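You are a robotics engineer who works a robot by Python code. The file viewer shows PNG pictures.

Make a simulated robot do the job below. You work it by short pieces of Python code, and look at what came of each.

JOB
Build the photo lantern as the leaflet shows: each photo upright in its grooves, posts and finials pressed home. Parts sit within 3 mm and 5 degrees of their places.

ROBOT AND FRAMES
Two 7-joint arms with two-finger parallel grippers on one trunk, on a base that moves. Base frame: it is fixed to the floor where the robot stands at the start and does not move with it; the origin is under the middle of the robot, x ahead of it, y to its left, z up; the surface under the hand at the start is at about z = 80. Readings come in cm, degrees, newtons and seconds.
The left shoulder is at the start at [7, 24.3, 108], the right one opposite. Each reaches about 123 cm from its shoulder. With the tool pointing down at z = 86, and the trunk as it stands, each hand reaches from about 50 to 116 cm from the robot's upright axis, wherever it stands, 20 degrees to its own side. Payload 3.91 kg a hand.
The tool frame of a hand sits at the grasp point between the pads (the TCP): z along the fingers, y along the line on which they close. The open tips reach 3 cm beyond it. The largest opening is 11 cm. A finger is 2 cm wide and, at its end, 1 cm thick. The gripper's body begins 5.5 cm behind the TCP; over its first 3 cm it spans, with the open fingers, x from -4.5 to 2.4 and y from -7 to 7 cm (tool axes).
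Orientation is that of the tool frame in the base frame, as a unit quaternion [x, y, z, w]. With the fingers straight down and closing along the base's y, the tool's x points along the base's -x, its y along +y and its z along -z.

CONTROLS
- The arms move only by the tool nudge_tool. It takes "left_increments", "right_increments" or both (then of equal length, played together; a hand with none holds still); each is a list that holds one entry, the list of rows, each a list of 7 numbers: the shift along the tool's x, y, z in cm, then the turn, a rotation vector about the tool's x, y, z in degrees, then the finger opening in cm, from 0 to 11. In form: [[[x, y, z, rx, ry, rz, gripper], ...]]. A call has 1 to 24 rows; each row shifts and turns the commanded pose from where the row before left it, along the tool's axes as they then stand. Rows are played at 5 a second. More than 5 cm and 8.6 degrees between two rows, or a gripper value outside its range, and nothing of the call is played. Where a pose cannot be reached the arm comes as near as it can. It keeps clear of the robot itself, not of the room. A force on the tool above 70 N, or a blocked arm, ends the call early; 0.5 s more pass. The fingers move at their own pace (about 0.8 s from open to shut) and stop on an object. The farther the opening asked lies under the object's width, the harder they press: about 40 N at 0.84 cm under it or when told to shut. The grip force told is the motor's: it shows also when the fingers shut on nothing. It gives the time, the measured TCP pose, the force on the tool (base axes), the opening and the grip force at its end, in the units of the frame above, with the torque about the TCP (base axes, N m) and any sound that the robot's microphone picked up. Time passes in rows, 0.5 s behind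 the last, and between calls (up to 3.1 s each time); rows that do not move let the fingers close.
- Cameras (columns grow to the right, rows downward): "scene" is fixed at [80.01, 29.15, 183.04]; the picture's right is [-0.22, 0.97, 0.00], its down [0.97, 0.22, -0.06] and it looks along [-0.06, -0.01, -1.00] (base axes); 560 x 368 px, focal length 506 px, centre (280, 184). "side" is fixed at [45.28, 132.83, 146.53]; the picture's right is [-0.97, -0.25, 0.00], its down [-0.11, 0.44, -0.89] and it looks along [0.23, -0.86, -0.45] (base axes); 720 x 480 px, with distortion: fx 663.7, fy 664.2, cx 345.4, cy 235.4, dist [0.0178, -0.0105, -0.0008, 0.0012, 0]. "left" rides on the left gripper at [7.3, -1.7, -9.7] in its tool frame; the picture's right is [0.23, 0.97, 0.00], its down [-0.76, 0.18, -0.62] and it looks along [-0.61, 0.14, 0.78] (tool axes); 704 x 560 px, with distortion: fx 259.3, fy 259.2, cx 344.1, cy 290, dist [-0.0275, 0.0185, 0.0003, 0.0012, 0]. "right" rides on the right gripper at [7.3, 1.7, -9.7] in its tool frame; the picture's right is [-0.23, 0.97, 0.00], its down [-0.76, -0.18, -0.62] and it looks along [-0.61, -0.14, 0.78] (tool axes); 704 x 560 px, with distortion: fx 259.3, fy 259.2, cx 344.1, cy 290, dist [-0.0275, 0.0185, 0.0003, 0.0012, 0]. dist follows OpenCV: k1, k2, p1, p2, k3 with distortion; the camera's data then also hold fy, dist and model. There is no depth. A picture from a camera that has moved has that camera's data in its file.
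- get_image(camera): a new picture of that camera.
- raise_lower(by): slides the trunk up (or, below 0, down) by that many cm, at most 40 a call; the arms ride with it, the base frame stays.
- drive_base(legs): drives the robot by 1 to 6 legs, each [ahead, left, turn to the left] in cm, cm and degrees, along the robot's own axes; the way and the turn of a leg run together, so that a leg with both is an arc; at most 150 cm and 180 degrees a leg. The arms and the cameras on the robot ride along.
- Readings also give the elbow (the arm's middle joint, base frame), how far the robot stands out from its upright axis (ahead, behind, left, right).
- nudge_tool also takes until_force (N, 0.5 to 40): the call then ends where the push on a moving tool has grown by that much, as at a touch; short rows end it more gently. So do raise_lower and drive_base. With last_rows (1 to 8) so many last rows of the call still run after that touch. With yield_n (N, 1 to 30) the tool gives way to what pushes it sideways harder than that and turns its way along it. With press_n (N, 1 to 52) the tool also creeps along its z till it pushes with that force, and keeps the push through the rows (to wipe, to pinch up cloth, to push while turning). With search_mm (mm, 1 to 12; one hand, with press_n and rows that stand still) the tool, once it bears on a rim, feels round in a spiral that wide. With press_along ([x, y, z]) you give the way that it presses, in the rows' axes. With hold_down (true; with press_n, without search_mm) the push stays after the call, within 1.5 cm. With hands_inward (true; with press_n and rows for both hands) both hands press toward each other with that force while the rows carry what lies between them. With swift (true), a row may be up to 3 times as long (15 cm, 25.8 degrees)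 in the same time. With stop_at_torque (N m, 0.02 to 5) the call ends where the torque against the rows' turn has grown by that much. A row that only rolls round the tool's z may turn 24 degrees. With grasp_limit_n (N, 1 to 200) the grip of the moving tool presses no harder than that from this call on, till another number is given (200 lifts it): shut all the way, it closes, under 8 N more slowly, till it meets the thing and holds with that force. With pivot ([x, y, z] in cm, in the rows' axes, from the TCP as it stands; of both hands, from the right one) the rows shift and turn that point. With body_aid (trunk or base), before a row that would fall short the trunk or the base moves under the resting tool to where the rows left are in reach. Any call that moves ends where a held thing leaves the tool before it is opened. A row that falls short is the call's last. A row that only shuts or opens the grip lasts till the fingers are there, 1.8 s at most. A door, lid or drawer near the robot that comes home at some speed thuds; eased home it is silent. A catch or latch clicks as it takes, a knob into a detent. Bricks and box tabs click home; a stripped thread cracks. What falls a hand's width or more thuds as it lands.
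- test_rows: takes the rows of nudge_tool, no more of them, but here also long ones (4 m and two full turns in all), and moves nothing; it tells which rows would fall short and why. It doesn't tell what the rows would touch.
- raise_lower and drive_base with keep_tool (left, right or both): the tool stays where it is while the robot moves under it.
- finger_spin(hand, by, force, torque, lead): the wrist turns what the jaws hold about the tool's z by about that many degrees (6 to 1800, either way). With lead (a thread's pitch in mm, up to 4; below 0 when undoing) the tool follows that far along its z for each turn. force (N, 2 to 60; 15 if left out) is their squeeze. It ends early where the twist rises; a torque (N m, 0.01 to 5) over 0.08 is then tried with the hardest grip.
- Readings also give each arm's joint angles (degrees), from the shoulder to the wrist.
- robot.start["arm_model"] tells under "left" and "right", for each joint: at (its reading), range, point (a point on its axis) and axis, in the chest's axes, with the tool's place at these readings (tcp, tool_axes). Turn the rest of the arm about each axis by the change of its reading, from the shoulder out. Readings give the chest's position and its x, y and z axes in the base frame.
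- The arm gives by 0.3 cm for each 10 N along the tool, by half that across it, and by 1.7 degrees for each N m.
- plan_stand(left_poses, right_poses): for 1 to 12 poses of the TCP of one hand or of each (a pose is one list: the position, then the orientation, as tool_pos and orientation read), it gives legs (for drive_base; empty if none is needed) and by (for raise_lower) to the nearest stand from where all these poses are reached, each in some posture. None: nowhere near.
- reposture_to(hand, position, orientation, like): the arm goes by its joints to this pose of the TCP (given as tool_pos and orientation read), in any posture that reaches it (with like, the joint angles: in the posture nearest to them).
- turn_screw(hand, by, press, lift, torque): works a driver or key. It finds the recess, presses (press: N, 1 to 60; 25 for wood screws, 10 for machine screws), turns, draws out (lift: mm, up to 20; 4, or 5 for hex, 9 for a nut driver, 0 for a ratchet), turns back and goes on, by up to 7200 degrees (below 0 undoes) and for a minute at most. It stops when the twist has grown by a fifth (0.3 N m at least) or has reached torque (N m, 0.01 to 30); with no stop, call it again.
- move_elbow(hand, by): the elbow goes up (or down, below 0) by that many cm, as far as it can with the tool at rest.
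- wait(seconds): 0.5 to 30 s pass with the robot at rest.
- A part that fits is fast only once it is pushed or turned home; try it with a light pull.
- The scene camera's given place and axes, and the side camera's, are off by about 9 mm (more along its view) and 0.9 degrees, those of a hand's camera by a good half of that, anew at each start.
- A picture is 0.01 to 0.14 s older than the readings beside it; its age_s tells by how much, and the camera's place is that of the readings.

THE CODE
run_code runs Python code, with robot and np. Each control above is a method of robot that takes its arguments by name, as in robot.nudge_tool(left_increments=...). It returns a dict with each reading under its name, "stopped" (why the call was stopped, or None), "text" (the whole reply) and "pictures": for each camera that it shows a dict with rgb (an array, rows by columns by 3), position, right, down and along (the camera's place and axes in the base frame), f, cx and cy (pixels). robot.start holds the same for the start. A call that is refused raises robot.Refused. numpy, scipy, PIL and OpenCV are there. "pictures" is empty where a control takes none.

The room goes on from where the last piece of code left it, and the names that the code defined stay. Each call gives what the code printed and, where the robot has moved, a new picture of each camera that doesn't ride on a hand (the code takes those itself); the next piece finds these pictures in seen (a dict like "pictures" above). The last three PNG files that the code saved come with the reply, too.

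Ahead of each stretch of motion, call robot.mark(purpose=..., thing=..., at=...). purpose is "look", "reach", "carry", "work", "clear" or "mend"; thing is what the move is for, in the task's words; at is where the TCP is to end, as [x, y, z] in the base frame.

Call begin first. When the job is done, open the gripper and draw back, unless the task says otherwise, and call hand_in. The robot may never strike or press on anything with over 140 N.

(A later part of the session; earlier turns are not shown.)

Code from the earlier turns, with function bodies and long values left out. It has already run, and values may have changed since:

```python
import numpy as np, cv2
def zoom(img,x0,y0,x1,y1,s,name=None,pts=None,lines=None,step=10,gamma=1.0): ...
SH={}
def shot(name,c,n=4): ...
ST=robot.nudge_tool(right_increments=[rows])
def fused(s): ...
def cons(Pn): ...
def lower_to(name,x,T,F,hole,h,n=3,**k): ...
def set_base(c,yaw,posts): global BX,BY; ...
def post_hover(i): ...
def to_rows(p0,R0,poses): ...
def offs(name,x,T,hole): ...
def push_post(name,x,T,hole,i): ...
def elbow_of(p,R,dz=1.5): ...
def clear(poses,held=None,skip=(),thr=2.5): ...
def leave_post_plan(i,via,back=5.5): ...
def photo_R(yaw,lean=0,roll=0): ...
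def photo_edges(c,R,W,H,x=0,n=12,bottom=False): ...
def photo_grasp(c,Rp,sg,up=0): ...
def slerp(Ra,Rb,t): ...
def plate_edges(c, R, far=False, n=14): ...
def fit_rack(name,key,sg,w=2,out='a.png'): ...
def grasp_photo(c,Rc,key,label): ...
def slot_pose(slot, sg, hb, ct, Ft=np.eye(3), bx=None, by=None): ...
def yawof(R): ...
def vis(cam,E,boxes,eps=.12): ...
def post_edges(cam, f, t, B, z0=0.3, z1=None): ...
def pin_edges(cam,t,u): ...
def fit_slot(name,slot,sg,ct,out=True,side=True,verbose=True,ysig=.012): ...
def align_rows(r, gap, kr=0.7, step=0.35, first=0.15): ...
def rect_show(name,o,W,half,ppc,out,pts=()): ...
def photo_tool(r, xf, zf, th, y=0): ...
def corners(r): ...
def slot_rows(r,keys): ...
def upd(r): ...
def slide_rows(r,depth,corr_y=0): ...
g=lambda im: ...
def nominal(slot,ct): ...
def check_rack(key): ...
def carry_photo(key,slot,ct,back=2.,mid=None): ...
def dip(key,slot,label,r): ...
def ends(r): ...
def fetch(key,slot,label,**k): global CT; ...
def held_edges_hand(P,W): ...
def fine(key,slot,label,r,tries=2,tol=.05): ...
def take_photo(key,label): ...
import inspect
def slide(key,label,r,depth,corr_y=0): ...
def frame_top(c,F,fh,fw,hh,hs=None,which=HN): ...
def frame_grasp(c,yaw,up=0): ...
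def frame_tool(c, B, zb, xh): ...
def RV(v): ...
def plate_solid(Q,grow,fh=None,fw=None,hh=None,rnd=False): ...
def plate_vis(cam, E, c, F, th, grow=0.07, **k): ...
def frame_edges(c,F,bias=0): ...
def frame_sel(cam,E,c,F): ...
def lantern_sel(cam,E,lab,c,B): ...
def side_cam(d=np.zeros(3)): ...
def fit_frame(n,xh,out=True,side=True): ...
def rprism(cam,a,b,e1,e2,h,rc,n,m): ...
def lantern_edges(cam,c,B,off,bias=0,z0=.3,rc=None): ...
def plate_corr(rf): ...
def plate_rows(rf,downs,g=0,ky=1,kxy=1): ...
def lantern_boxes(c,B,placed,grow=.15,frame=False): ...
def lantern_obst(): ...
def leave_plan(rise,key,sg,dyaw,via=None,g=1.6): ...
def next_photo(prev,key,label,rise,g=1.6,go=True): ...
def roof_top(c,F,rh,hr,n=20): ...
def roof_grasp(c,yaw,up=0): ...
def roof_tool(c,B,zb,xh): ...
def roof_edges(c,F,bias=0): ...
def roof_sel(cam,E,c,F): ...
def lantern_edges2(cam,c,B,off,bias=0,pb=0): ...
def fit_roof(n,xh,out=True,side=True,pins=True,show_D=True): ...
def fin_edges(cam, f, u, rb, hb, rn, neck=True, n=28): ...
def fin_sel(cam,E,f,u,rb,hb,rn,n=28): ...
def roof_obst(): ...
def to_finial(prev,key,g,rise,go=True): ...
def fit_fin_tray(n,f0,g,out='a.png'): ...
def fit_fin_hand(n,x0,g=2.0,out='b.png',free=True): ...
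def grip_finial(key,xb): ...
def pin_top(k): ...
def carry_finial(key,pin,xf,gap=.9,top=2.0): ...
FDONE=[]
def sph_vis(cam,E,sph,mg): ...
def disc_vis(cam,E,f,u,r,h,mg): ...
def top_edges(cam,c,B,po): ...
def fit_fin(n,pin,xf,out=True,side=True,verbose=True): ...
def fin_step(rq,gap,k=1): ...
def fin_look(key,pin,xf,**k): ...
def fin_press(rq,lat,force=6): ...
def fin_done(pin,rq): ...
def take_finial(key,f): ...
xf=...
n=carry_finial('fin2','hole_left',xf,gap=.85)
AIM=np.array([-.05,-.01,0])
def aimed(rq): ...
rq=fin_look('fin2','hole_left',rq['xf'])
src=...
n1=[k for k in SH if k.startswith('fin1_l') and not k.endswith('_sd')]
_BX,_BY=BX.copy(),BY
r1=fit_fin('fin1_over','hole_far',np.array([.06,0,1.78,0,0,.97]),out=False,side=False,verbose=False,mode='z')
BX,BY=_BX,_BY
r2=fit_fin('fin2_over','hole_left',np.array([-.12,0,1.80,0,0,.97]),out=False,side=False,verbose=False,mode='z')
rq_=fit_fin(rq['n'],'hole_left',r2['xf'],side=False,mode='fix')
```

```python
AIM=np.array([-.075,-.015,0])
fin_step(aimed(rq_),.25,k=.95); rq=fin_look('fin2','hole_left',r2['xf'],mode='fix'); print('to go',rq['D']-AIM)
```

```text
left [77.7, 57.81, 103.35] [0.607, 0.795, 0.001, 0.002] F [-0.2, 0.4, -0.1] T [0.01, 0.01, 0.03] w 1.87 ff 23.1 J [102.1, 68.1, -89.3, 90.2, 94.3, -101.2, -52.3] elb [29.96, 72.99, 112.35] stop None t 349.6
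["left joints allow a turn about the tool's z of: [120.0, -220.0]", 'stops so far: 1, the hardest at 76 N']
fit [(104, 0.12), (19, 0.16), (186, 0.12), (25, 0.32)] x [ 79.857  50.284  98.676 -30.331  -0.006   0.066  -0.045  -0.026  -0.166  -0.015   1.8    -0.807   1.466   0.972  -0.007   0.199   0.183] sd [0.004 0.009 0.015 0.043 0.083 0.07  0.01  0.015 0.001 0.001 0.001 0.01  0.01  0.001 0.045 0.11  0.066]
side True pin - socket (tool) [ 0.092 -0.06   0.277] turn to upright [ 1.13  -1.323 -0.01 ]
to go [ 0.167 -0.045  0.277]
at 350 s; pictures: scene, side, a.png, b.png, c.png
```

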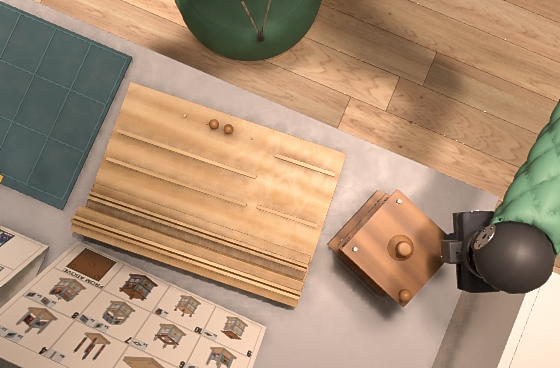

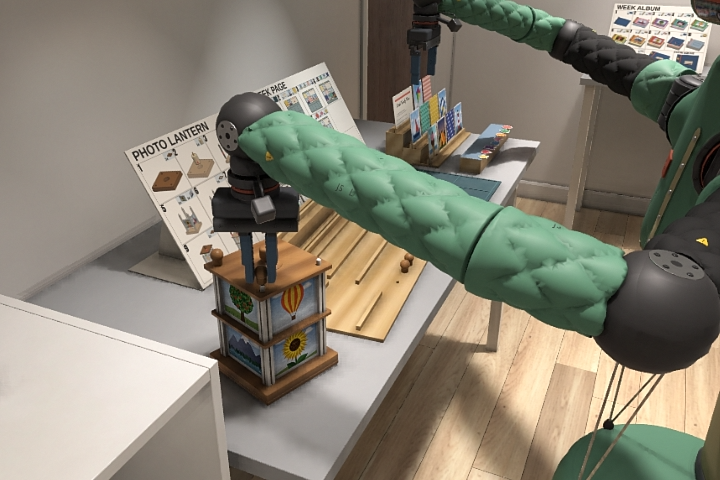

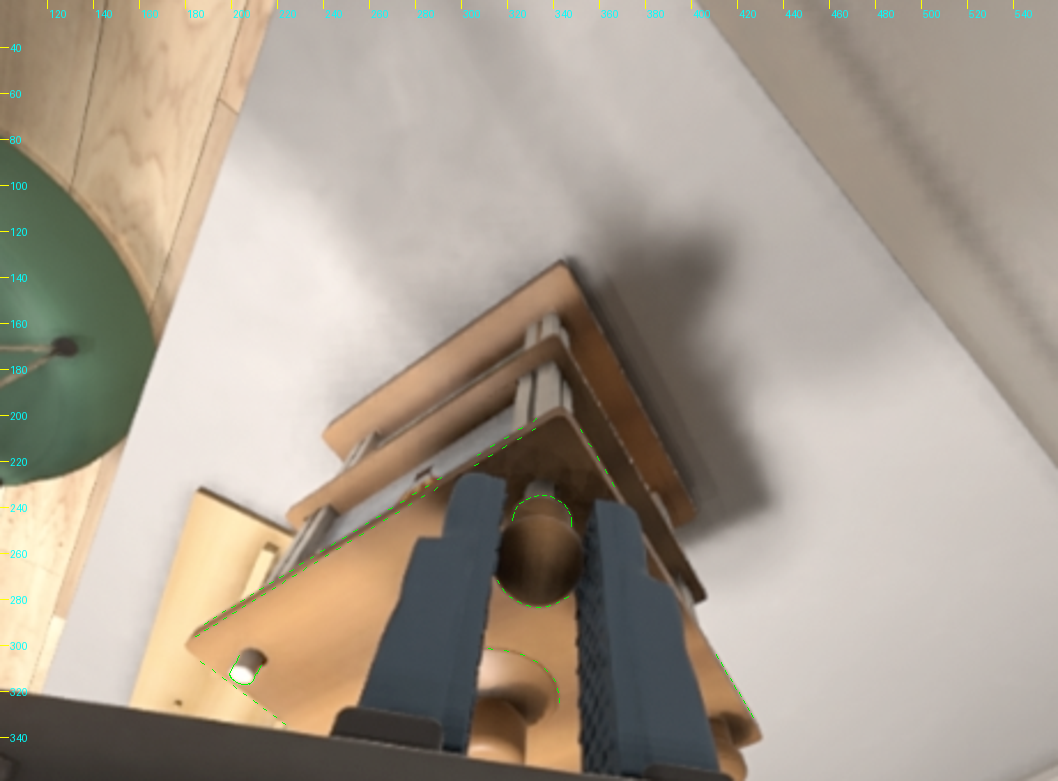

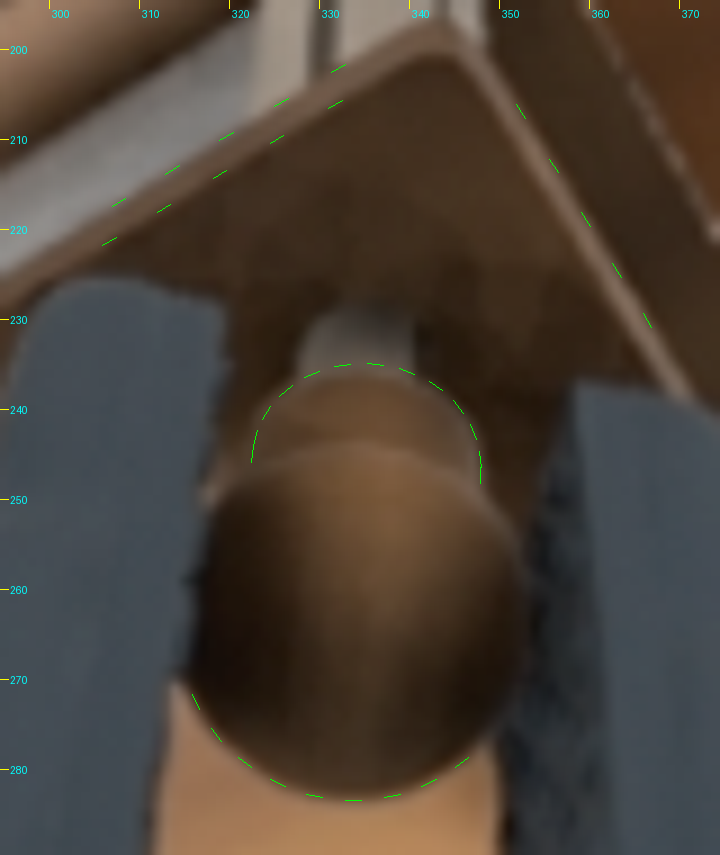

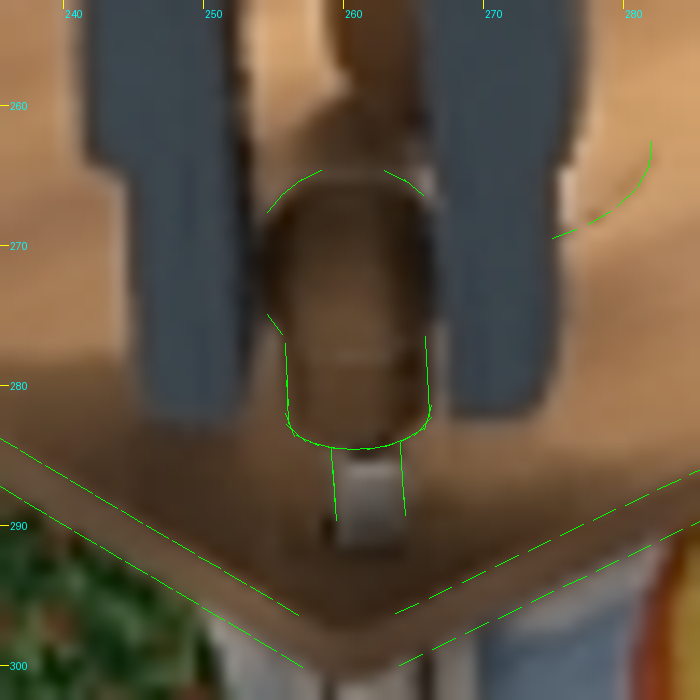

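```python
fin_step(aimed(rq),.24,k=.78); rq=fin_look('fin2','hole_left',r2['xf'],mode='fix',out=False); print('to go',rq['D']-AIM)
e=(rq['D']-AIM)[:2]
if np.linalg.norm(e)<.075:
    fin_press(rq,e*.5,force=10); rq3=fin_look('fin2','hole_left',r2['xf'],mode='fix')
```

```text
left [77.56, 57.94, 103.36] [0.607, 0.795, 0.001, 0.002] F [0.3, -0.4, 0.3] T [0.01, -0.06, 0.0] w 1.87 ff 24.0 J [102.0, 68.2, -89.3, 90.3, 94.3, -101.2, -52.3] elb [30.04, 73.07, 112.58] stop None t 350.5
["left joints allow a turn about the tool's z of: [120.0, -220.0]", 'stops so far: 1, the hardest at 76 N']
fit [(97, 0.11), (21, 0.13), (181, 0.12), (24, 0.16)] x [ 79.711  50.344  98.646 -30.451   0.006   0.123  -0.034  -0.045  -0.166  -0.015   1.8    -0.807   1.466   0.972  -0.155   0.297   0.177] sd [0.004 0.009 0.014 0.045 0.083 0.071 0.011 0.015 0.001 0.001 0.001 0.01  0.01  0.001 0.045 0.11  0.066]
side True pin - socket (tool) [-0.072 -0.039  0.205] turn to upright [ 1.183 -1.295 -0.012]
to go [ 0.003 -0.024  0.205]
left [77.56, 57.79, 102.14] [0.608, 0.794, 0.001, 0.003] F [0.4, -0.2, 1.0] T [0.03, 0.02, -0.02] w 1.87 ff 23.9 J [103.6, 68.3, -92.2, 90.4, 94.9, -99.8, -52.4] elb [29.7, 73.4, 112.37] stop stopped in row 12 (left hand): the force on the tool changed by as much as was asked; the commanded pose now lies on the row's line, as far along as the tool got t 353.7
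["left joints allow a turn about the tool's z of: [120.0, -220.0]", 'heard: snap', 'stops so far: 1, the hardest at 76 N', "stopped in row 12 (left hand): the force on the tool changed by as much as was asked; the commanded pose now lies on the row's line, as far along as the tool got"]
end - planned [ 0.12  -0.084 -0.119]
fit [(78, 0.1), (20, 0.2), (160, 0.1), (9, 0.09)] x [ 79.835  50.248  98.55  -30.66   -0.022   0.121  -0.047  -0.028  -0.166  -0.015   1.8    -0.807   1.466   0.971  -0.061   0.16    0.061] sd [0.005 0.01  0.017 0.05  0.093 0.071 0.011 0.019 0.001 0.001 0.001 0.01  0.01  0.001 0.047 0.115 0.069]
side True pin - socket (tool) [-0.068  0.011 -0.939] turn to upright [ 1.179 -1.354 -0.011]
at 354 s; pictures: scene, side, a.png, b.png, c.png
```

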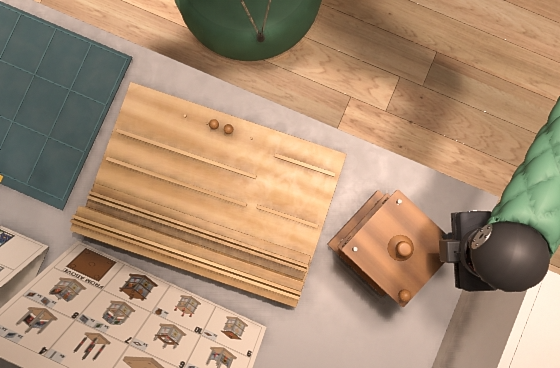

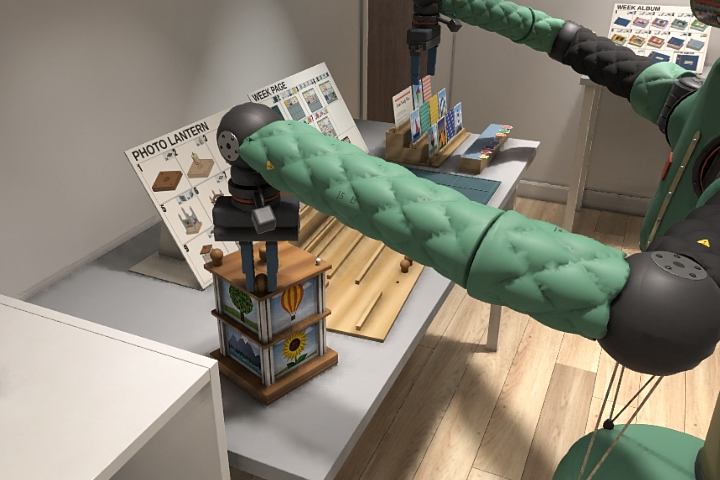

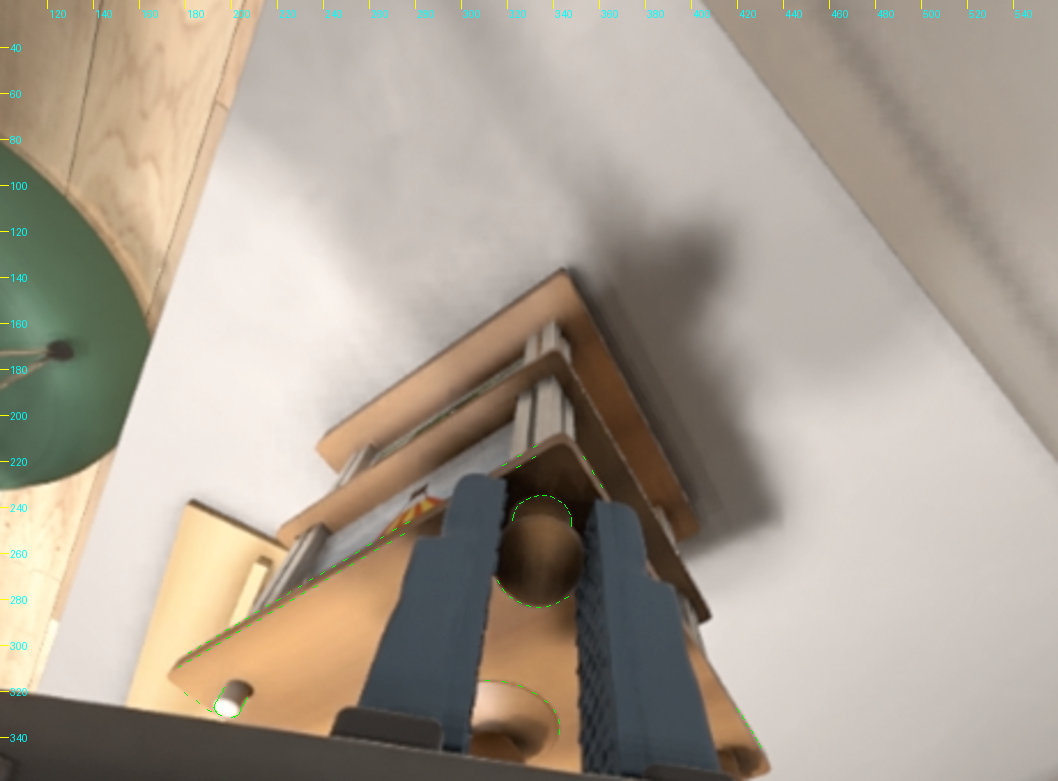

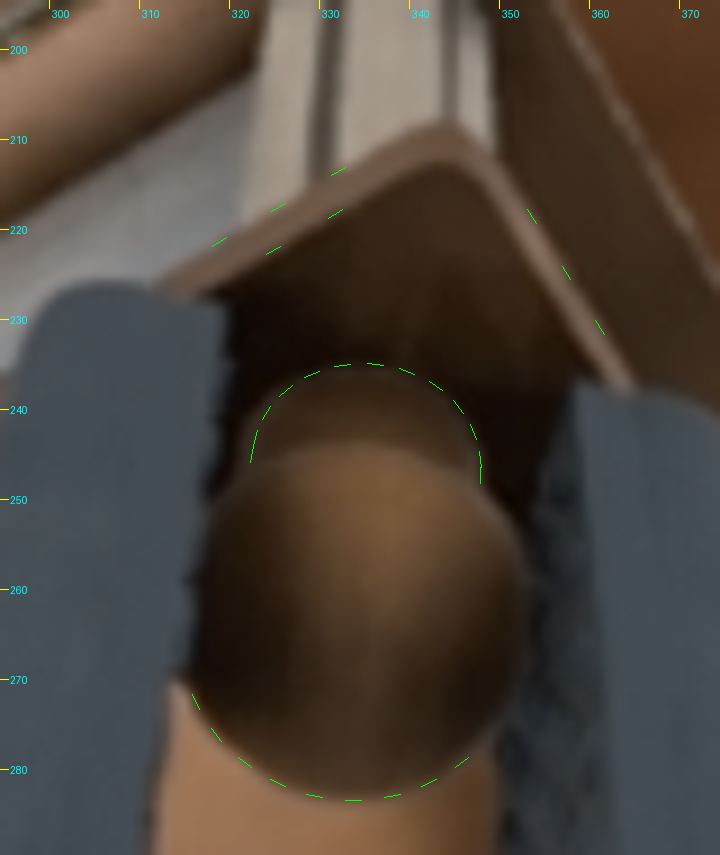

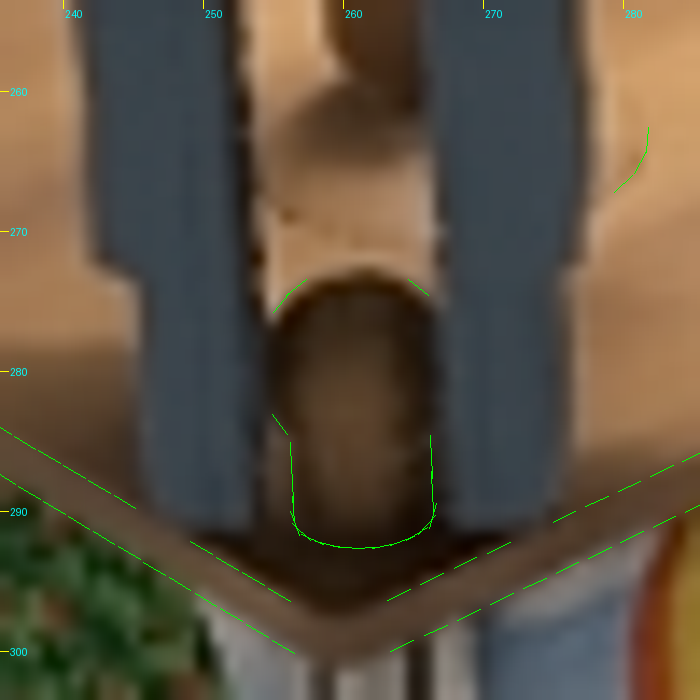

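```python
AIM=np.array([-.072,-.003,0]); fin_done('hole_left',rq3)
f=to_finial('finial','fin3',3.2,3.6)
zoom(shot('tmp','side',6),185,220,345,330,5.5,'c.png',gamma=.8)
```

```text
clearances {('fing', 'f_hole_left'): (1.33, 1), ('fing', 'knob'): (1.26, 4), ('fing', 'fin3'): (1.07, 29), ('fing', 'fin4'): (1.29, 29)} of 30
3 15 [64.318 15.517 87.18 ]
every row is in reach
left [77.56, 57.91, 105.83] [0.608, 0.794, 0.001, 0.003] F [-0.5, 1.1, -0.1] T [0.01, 0.02, -0.01] w 3.18 ff 0.1 J [105.2, 67.5, -90.4, 89.1, 95.4, -103.0, -52.7] elb [30.66, 72.94, 113.5] stop None t 355.1
["left joints allow a turn about the tool's z of: [110.0, -220.0]", 'stops so far: 1, the hardest at 76 N']
left [64.27, 15.63, 87.13] [0.607, 0.794, 0.001, 0.001] F [-0.2, 0.2, 0.2] T [-0.05, -0.01, -0.01] w 3.18 ff 0.1 J [92.9, 48.8, -95.3, 122.4, 89.3, -86.1, -1.2] elb [45.04, 62.7, 109.98] stop None t 359.0
["left joints allow a turn about the tool's z of: [170.0, -170.0]", 'stops so far: 1, the hardest at 76 N']
[ 0.076  0.144 -0.053] 0.3387199557556419
fit [(29, 0.16)] x [64.484 15.562 80.581  0.978  1.799  0.706] sd [0.009 0.015 0.02  0.007 0.029 0.009]
at 359 s; pictures: scene, side, a.png, c.png
```

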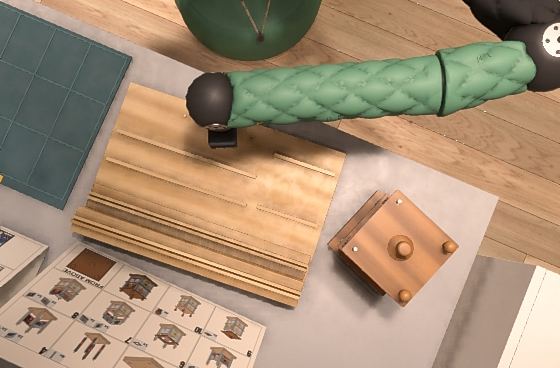

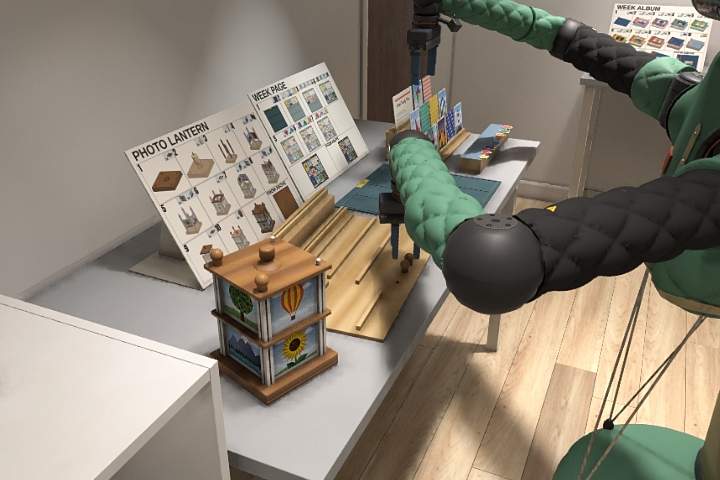

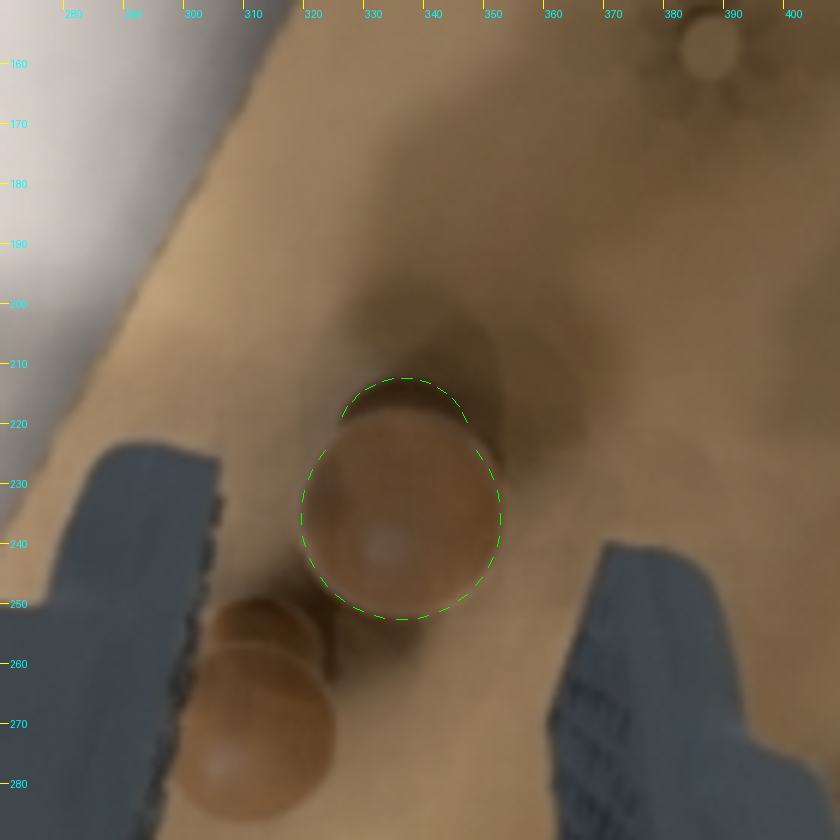

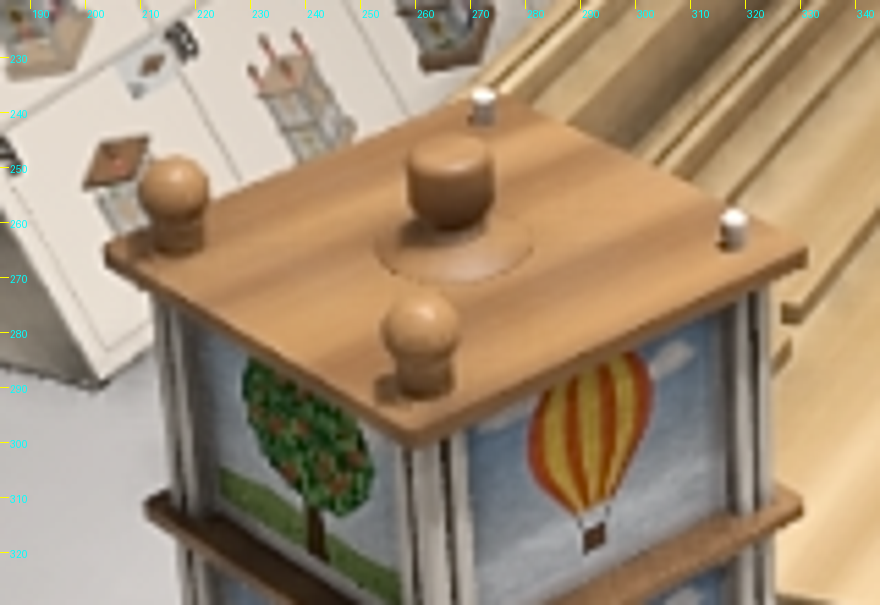

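```python
xb=take_finial('fin3',f+[0,0,.05])
if xb is not None and abs(xb[1])<.35 and abs(xb[0])<.4: xf=grip_finial('fin3',xb)
print([(k,np.round(fused(SH[k])[0][2],2)) for k in SH if k.startswith('fin') and k.endswith(('_down','_grip'))])
```

```text
left [64.06, 15.63, 84.39] [0.608, 0.794, 0.001, 0.002] F [-0.1, -0.1, 0.3] T [-0.01, 0.01, -0.02] w 3.18 ff 0.0 J [90.9, 48.6, -96.2, 122.1, 86.9, -84.8, -1.2] elb [45.6, 62.47, 108.61] stop None t 360.7
["left joints allow a turn about the tool's z of: [170.0, -170.0]", 'stops so far: 1, the hardest at 76 N']
fit [(28, 0.3)] x [-0.161  0.038  1.96   0.     0.     0.975] sd [0.013 0.006 0.02  0.01  0.01  0.006]
ball in tool [-0.161  0.038  1.96 ]
left [64.03, 15.62, 84.35] [0.608, 0.794, 0.002, 0.0] F [1.3, 1.1, 0.5] T [0.0, -0.05, 0.0] w 1.87 ff 23.0 J [90.9, 48.5, -96.2, 122.1, 86.9, -85.0, -1.1] elb [45.6, 62.47, 108.61] stop None t 361.6
["left joints allow a turn about the tool's z of: [170.0, -170.0]", 'stops so far: 1, the hardest at 76 N']
fit [(20, 0.19)] x [-0.192 -0.058  1.956 -3.024  3.422  0.998] sd [0.017 0.008 0.02  0.485 1.002 0.006]
held: ball [-0.192 -0.058  1.956] lean [-3.024  3.422] foot [-0.087  0.035  3.701]
[('fin1_down', np.float64(84.26)), ('fin1_grip', np.float64(84.19)), ('fin2_down', np.float64(84.37)), ('fin2_grip', np.float64(84.21)), ('fin3_down', np.float64(84.34)), ('fin3_grip', np.float64(84.33))]
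at 362 s; pictures: scene, side, a.png, b.png
```

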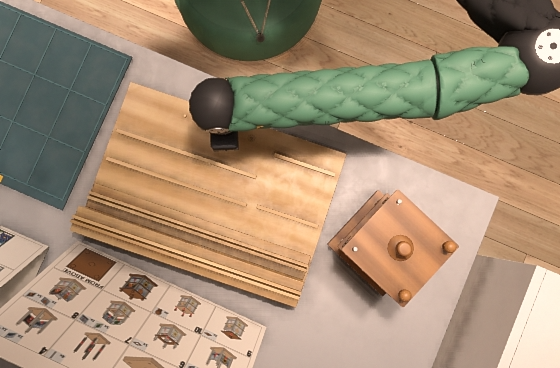

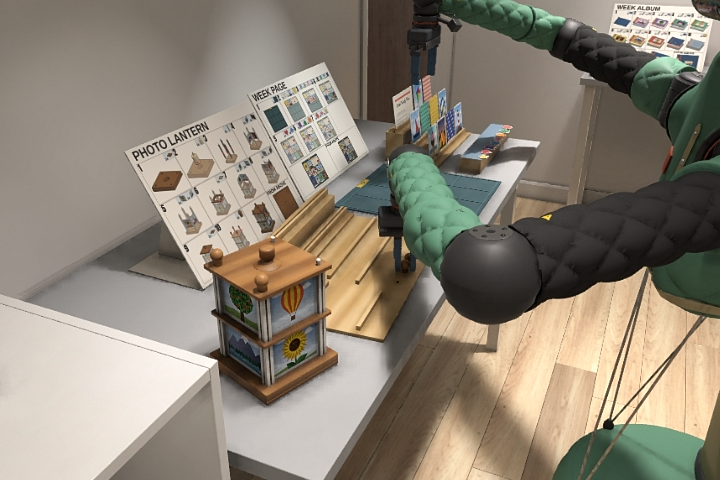

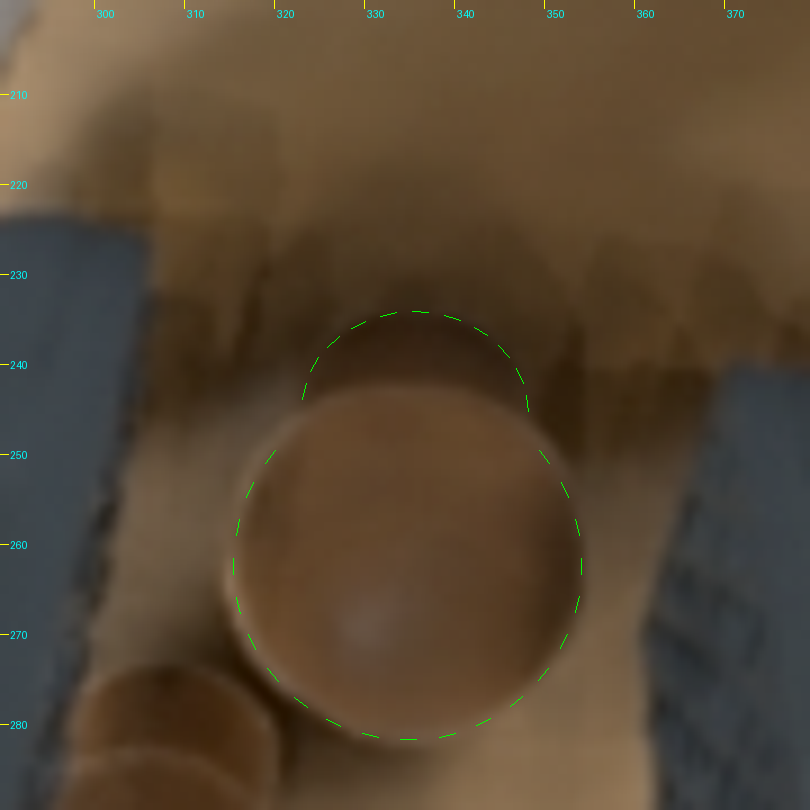

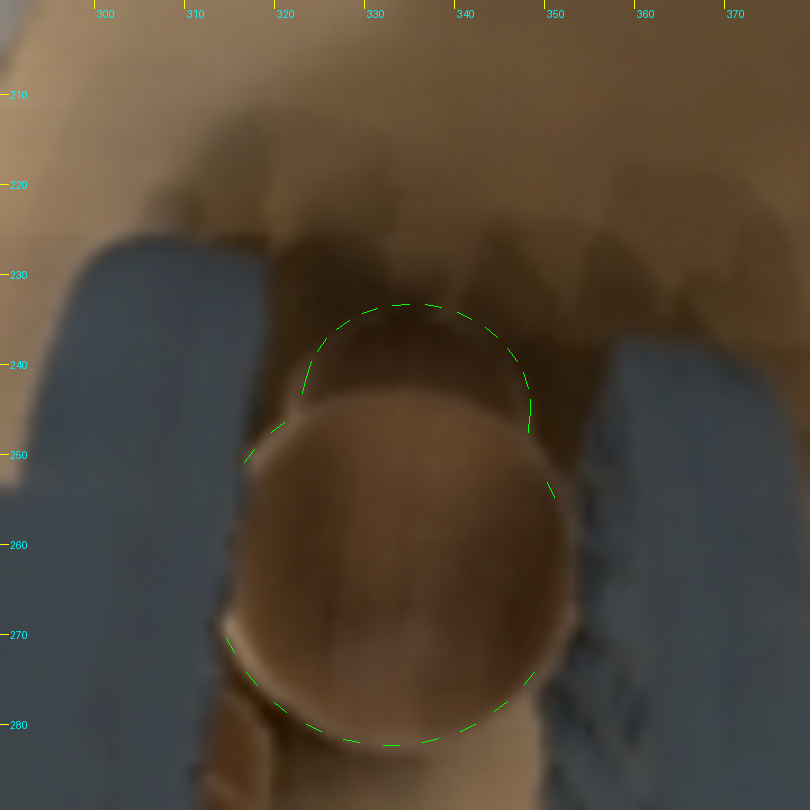

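```python
xf=np.array([-.13,-.015,1.85,0,0,.98])
n=carry_finial('fin3','hole_right',xf,gap=.85)
if n:
    fit_fin(n,'hole_right',xf,out=False,side=True,verbose=True)
    r3=fit_fin(n,'hole_right',xf,side=True,mode='z'); print('to go',r3['D']-AIM)
```

```text
clearances {('fing', 'fin4'): (1.15, 0), ('held', 'fin4'): (1.2, 0), ('held', 'hole_right'): (0.75, 25), ('fing', 'hole_right'): (1.35, 25), ('held', 'roof'): (1.77, 25), ('fing', 'roof'): (2.37, 25), ('held', 'ph_back'): (2.45, 25), ('held', 'ph_right'): (2.45, 25)} of 26
14 [ 81.663  42.958 103.93 ]
every row is in reach
left [81.92, 42.88, 103.96] [0.612, 0.791, -0.003, 0.0] F [0.5, -0.3, 0.2] T [-0.02, -0.03, 0.01] w 1.86 ff 22.9 J [101.8, 57.7, -90.0, 92.0, 96.7, -99.3, -40.6] elb [38.58, 67.84, 115.01] stop None t 365.5
["left joints allow a turn about the tool's z of: [130.0, -210.0]", 'stops so far: 1, the hardest at 76 N']
[ 0.387 -0.115 -0.018] 0.539018969836691
fit [(71, 0.09), (20, 0.13), (207, 0.13), (28, 0.16)] x [ 79.89   50.251  98.649 -30.633  -0.004   0.077  -0.003  -0.053  -0.125  -0.011   1.857  -2.035   0.223   0.972  -0.034   0.218   0.197] sd [0.005 0.005 0.008 0.049 0.075 0.058 0.014 0.008 0.025 0.013 0.029 0.543 0.727 0.01  0.045 0.109 0.064]
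side True pin - socket (tool) [ 0.153 -0.327  0.741] turn to upright [ 1.891 -0.026 -0.006]
fit [(71, 0.09), (20, 0.13), (208, 0.13), (28, 0.16)] x [ 79.891  50.252  98.65  -30.634  -0.011   0.082  -0.003  -0.054  -0.121  -0.012   1.85   -2.041   0.17    0.972  -0.04    0.233   0.206] sd [0.005 0.005 0.008 0.049 0.074 0.057 0.014 0.008 0.015 0.012 0.002 0.543 0.686 0.01  0.042 0.102 0.059]
side True pin - socket (tool) [ 0.15  -0.326  0.746] turn to upright [ 1.904  0.021 -0.006]
to go [ 0.222 -0.323  0.746]
at 366 s; pictures: scene, side, a.png, b.png, c.png
```

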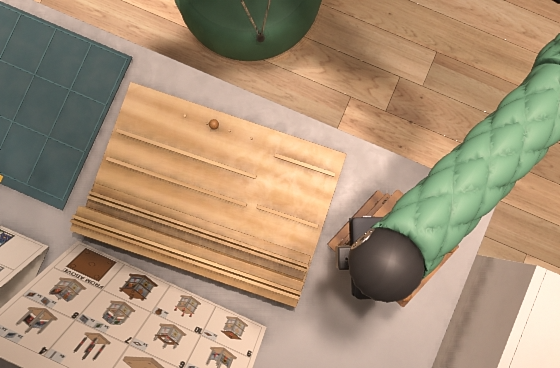

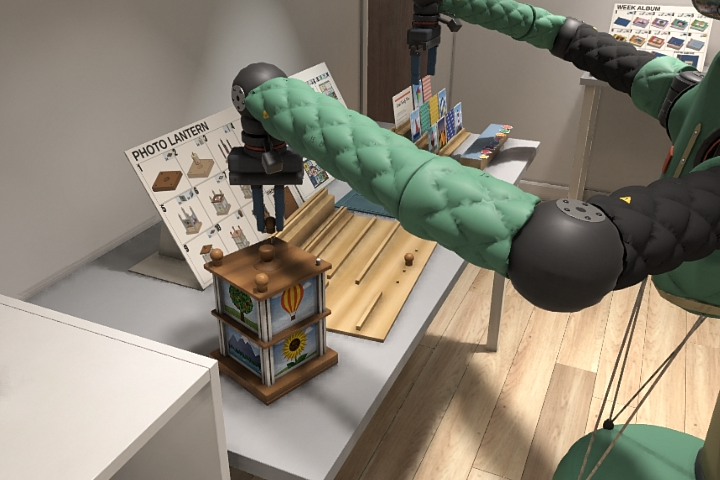

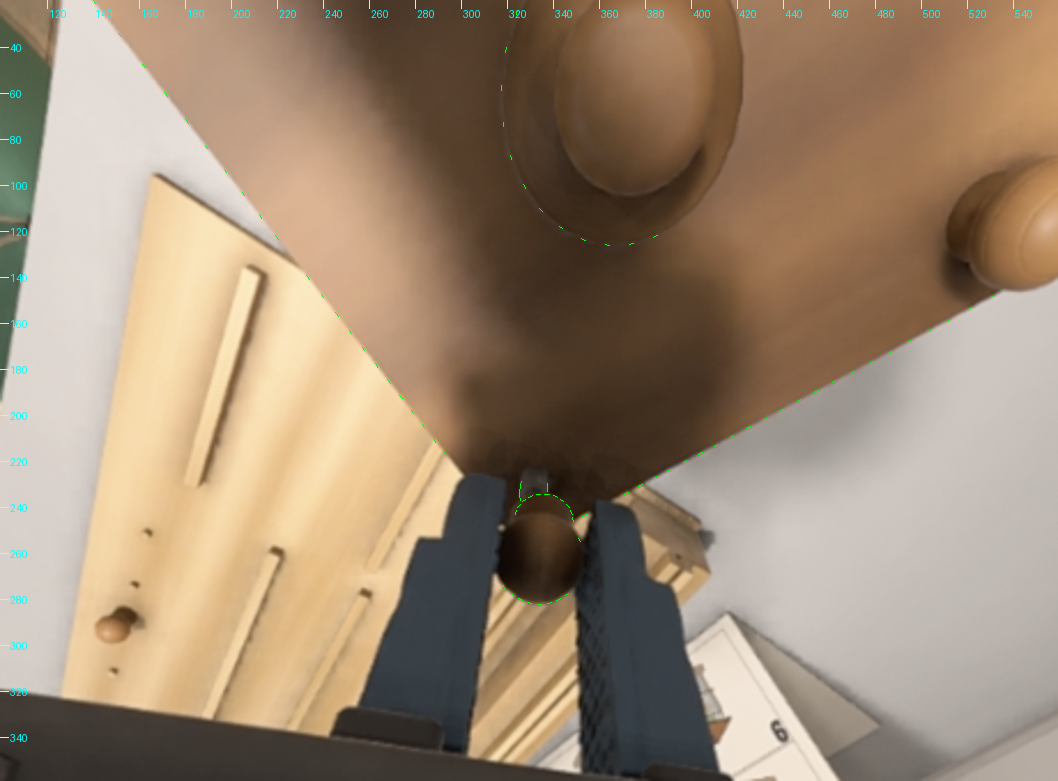

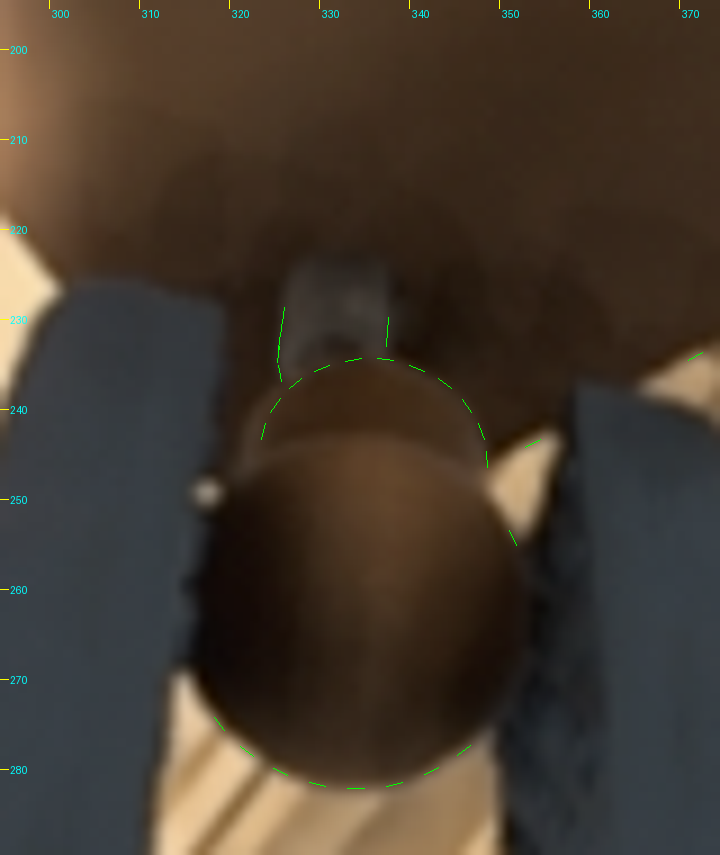

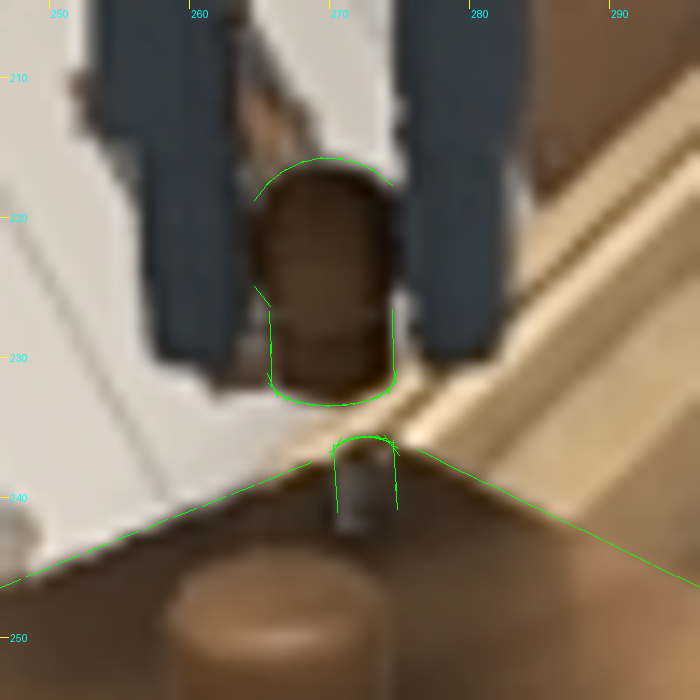

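```python
def fin_try(key,pin,rq,xf,gap,k):
    fin_step(aimed(rq),gap,k=k); rq=fin_look(key,pin,xf,mode='fix'); e=(rq['D']-AIM)[:2]; print('to go',rq['D']-AIM)
    if ST['stopped'] is None and np.linalg.norm(e)<.075:
        fin_press(rq,e*.5,force=10); rq=fin_look(key,pin,xf,mode='fix')
    return rq
rq=fin_try('fin3','hole_right',r3,r3['xf'],.3,.9)
```

```text
left [81.43, 42.89, 103.47] [0.612, 0.791, -0.003, 0.0] F [0.0, -0.5, 0.0] T [0.01, 0.0, 0.01] w 1.86 ff 23.0 J [101.4, 58.2, -90.0, 92.7, 96.6, -99.0, -40.4] elb [37.8, 68.05, 114.94] stop None t 366.6
["left joints allow a turn about the tool's z of: [130.0, -210.0]", 'stops so far: 1, the hardest at 76 N']
fit [(62, 0.06), (19, 0.19), (200, 0.11), (28, 0.24)] x [ 79.86   50.228  98.555 -30.501   0.047   0.045  -0.025  -0.039  -0.121  -0.012   1.85   -2.041   0.17    0.972  -0.062   0.17    0.089] sd [0.006 0.005 0.008 0.052 0.076 0.058 0.014 0.008 0.001 0.001 0.001 0.01  0.01  0.001 0.043 0.104 0.06 ]
side True pin - socket (tool) [-0.069  0.049  0.314] turn to upright [ 1.812  0.094 -0.009]
to go [0.003 0.052 0.314]
left [81.45, 42.88, 102.19] [0.612, 0.791, -0.003, 0.0] F [1.4, 0.0, 2.4] T [-0.02, 0.01, 0.0] w 1.86 ff 23.0 J [100.4, 58.4, -89.8, 93.0, 96.0, -98.3, -40.3] elb [38.13, 68.45, 114.15] stop stopped in row 13 (left hand): the force on the tool changed by as much as was asked; the commanded pose now lies on the row's line, as far along as the tool got t 369.7
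["left joints allow a turn about the tool's z of: [130.0, -210.0]", 'heard: snap', 'stops so far: 1, the hardest at 76 N', "stopped in row 13 (left hand): the force on the tool changed by as much as was asked; the commanded pose now lies on the row's line, as far along as the tool got"]
end - planned [ 0.011 -0.048  0.05 ]
fit [(63, 0.06), (15, 0.14), (187, 0.12), (26, 0.19)] x [ 79.834  50.191  98.624 -30.668   0.108   0.043  -0.021  -0.015  -0.121  -0.012   1.85   -2.041   0.17    0.972  -0.047   0.097   0.109] sd [0.005 0.005 0.007 0.053 0.078 0.057 0.017 0.014 0.001 0.001 0.001 0.01  0.01  0.001 0.045 0.109 0.064]
side True pin - socket (tool) [-0.04  -0.015 -0.931] turn to upright [ 1.741  0.181 -0.012]
at 370 s; pictures: scene, side, a.png, b.png, c.png
```

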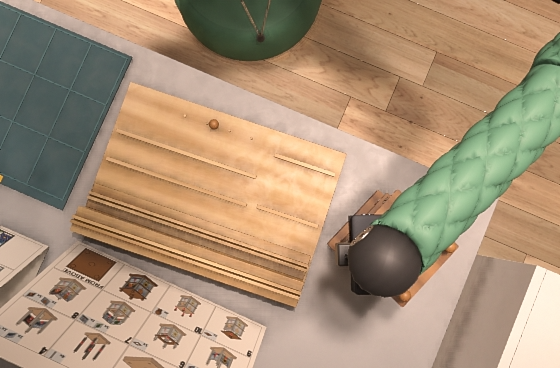

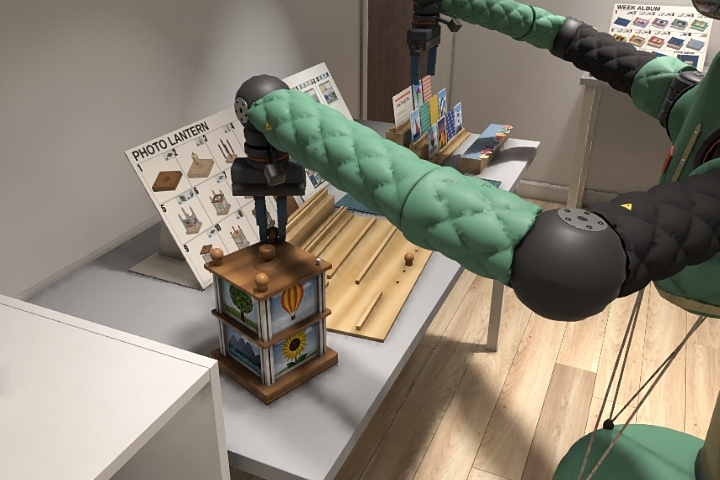

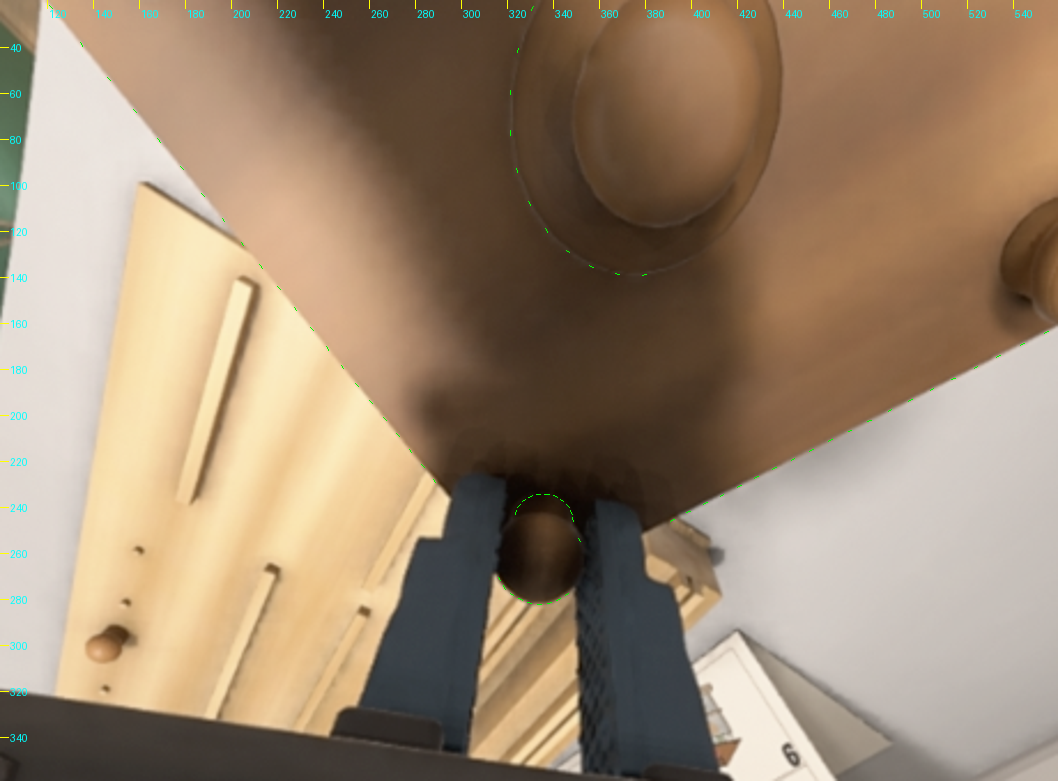

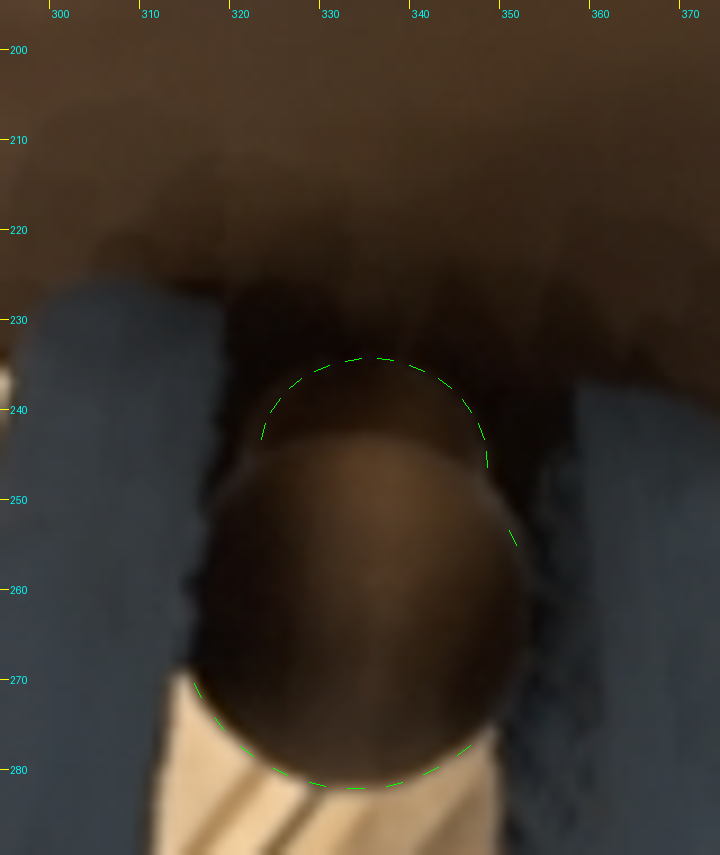

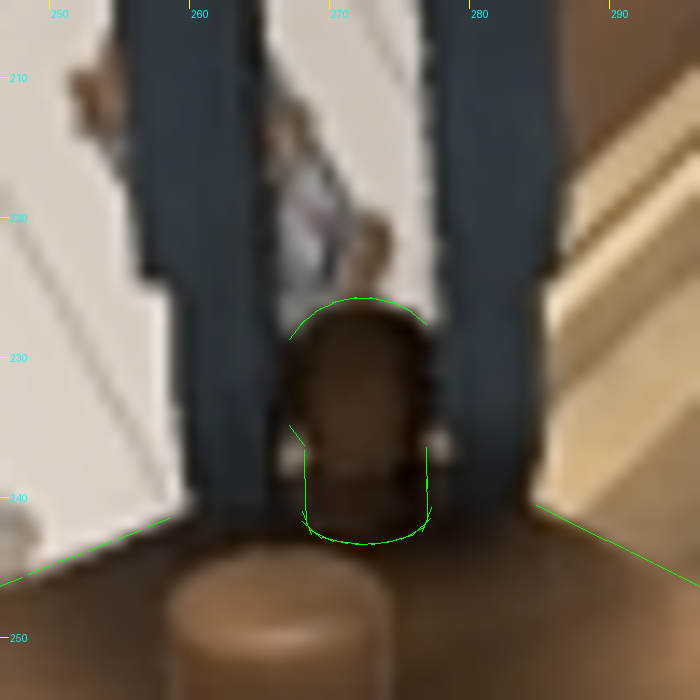

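```python
AIM=np.array([-.062,-.007,0]); fin_done('hole_right',rq)
f=to_finial('finial','fin4',3.2,3.4)
zoom(shot('tmp','side',6),185,210,345,330,5.5,'c.png',gamma=.8)
```

```text
clearances {('fing', 'f_hole_right'): (1.22, 0), ('fing', 'fin4'): (1.07, 23)} of 24
3 12 [64.036 12.4   87.18 ]
every row is in reach
left [81.28, 42.99, 105.53] [0.611, 0.792, -0.003, 0.0] F [0.3, -0.6, -0.5] T [0.03, 0.03, 0.03] w 3.16 ff 0.1 J [101.9, 57.9, -88.4, 92.2, 96.9, -101.0, -40.4] elb [38.25, 68.52, 114.81] stop None t 371.1
["left joints allow a turn about the tool's z of: [130.0, -210.0]", 'stops so far: 1, the hardest at 76 N']
left [63.95, 12.45, 87.14] [0.608, 0.794, 0.0, -0.002] F [0.5, 0.1, -0.2] T [-0.02, 0.02, -0.01] w 3.16 ff 0.1 J [92.7, 45.3, -94.7, 121.7, 89.7, -86.6, 1.4] elb [47.65, 59.92, 109.62] stop None t 374.5
["left joints allow a turn about the tool's z of: [170.0, -170.0]", 'stops so far: 1, the hardest at 76 N']
[ 0.21   0.081 -0.089] 0.21690958770517146
fit [(28, 0.2)] x [64.153 12.365 80.578  0.973  1.716  0.701] sd [0.008 0.015 0.02  0.007 0.03  0.009]
at 375 s; pictures: scene, side, a.png, c.png
```

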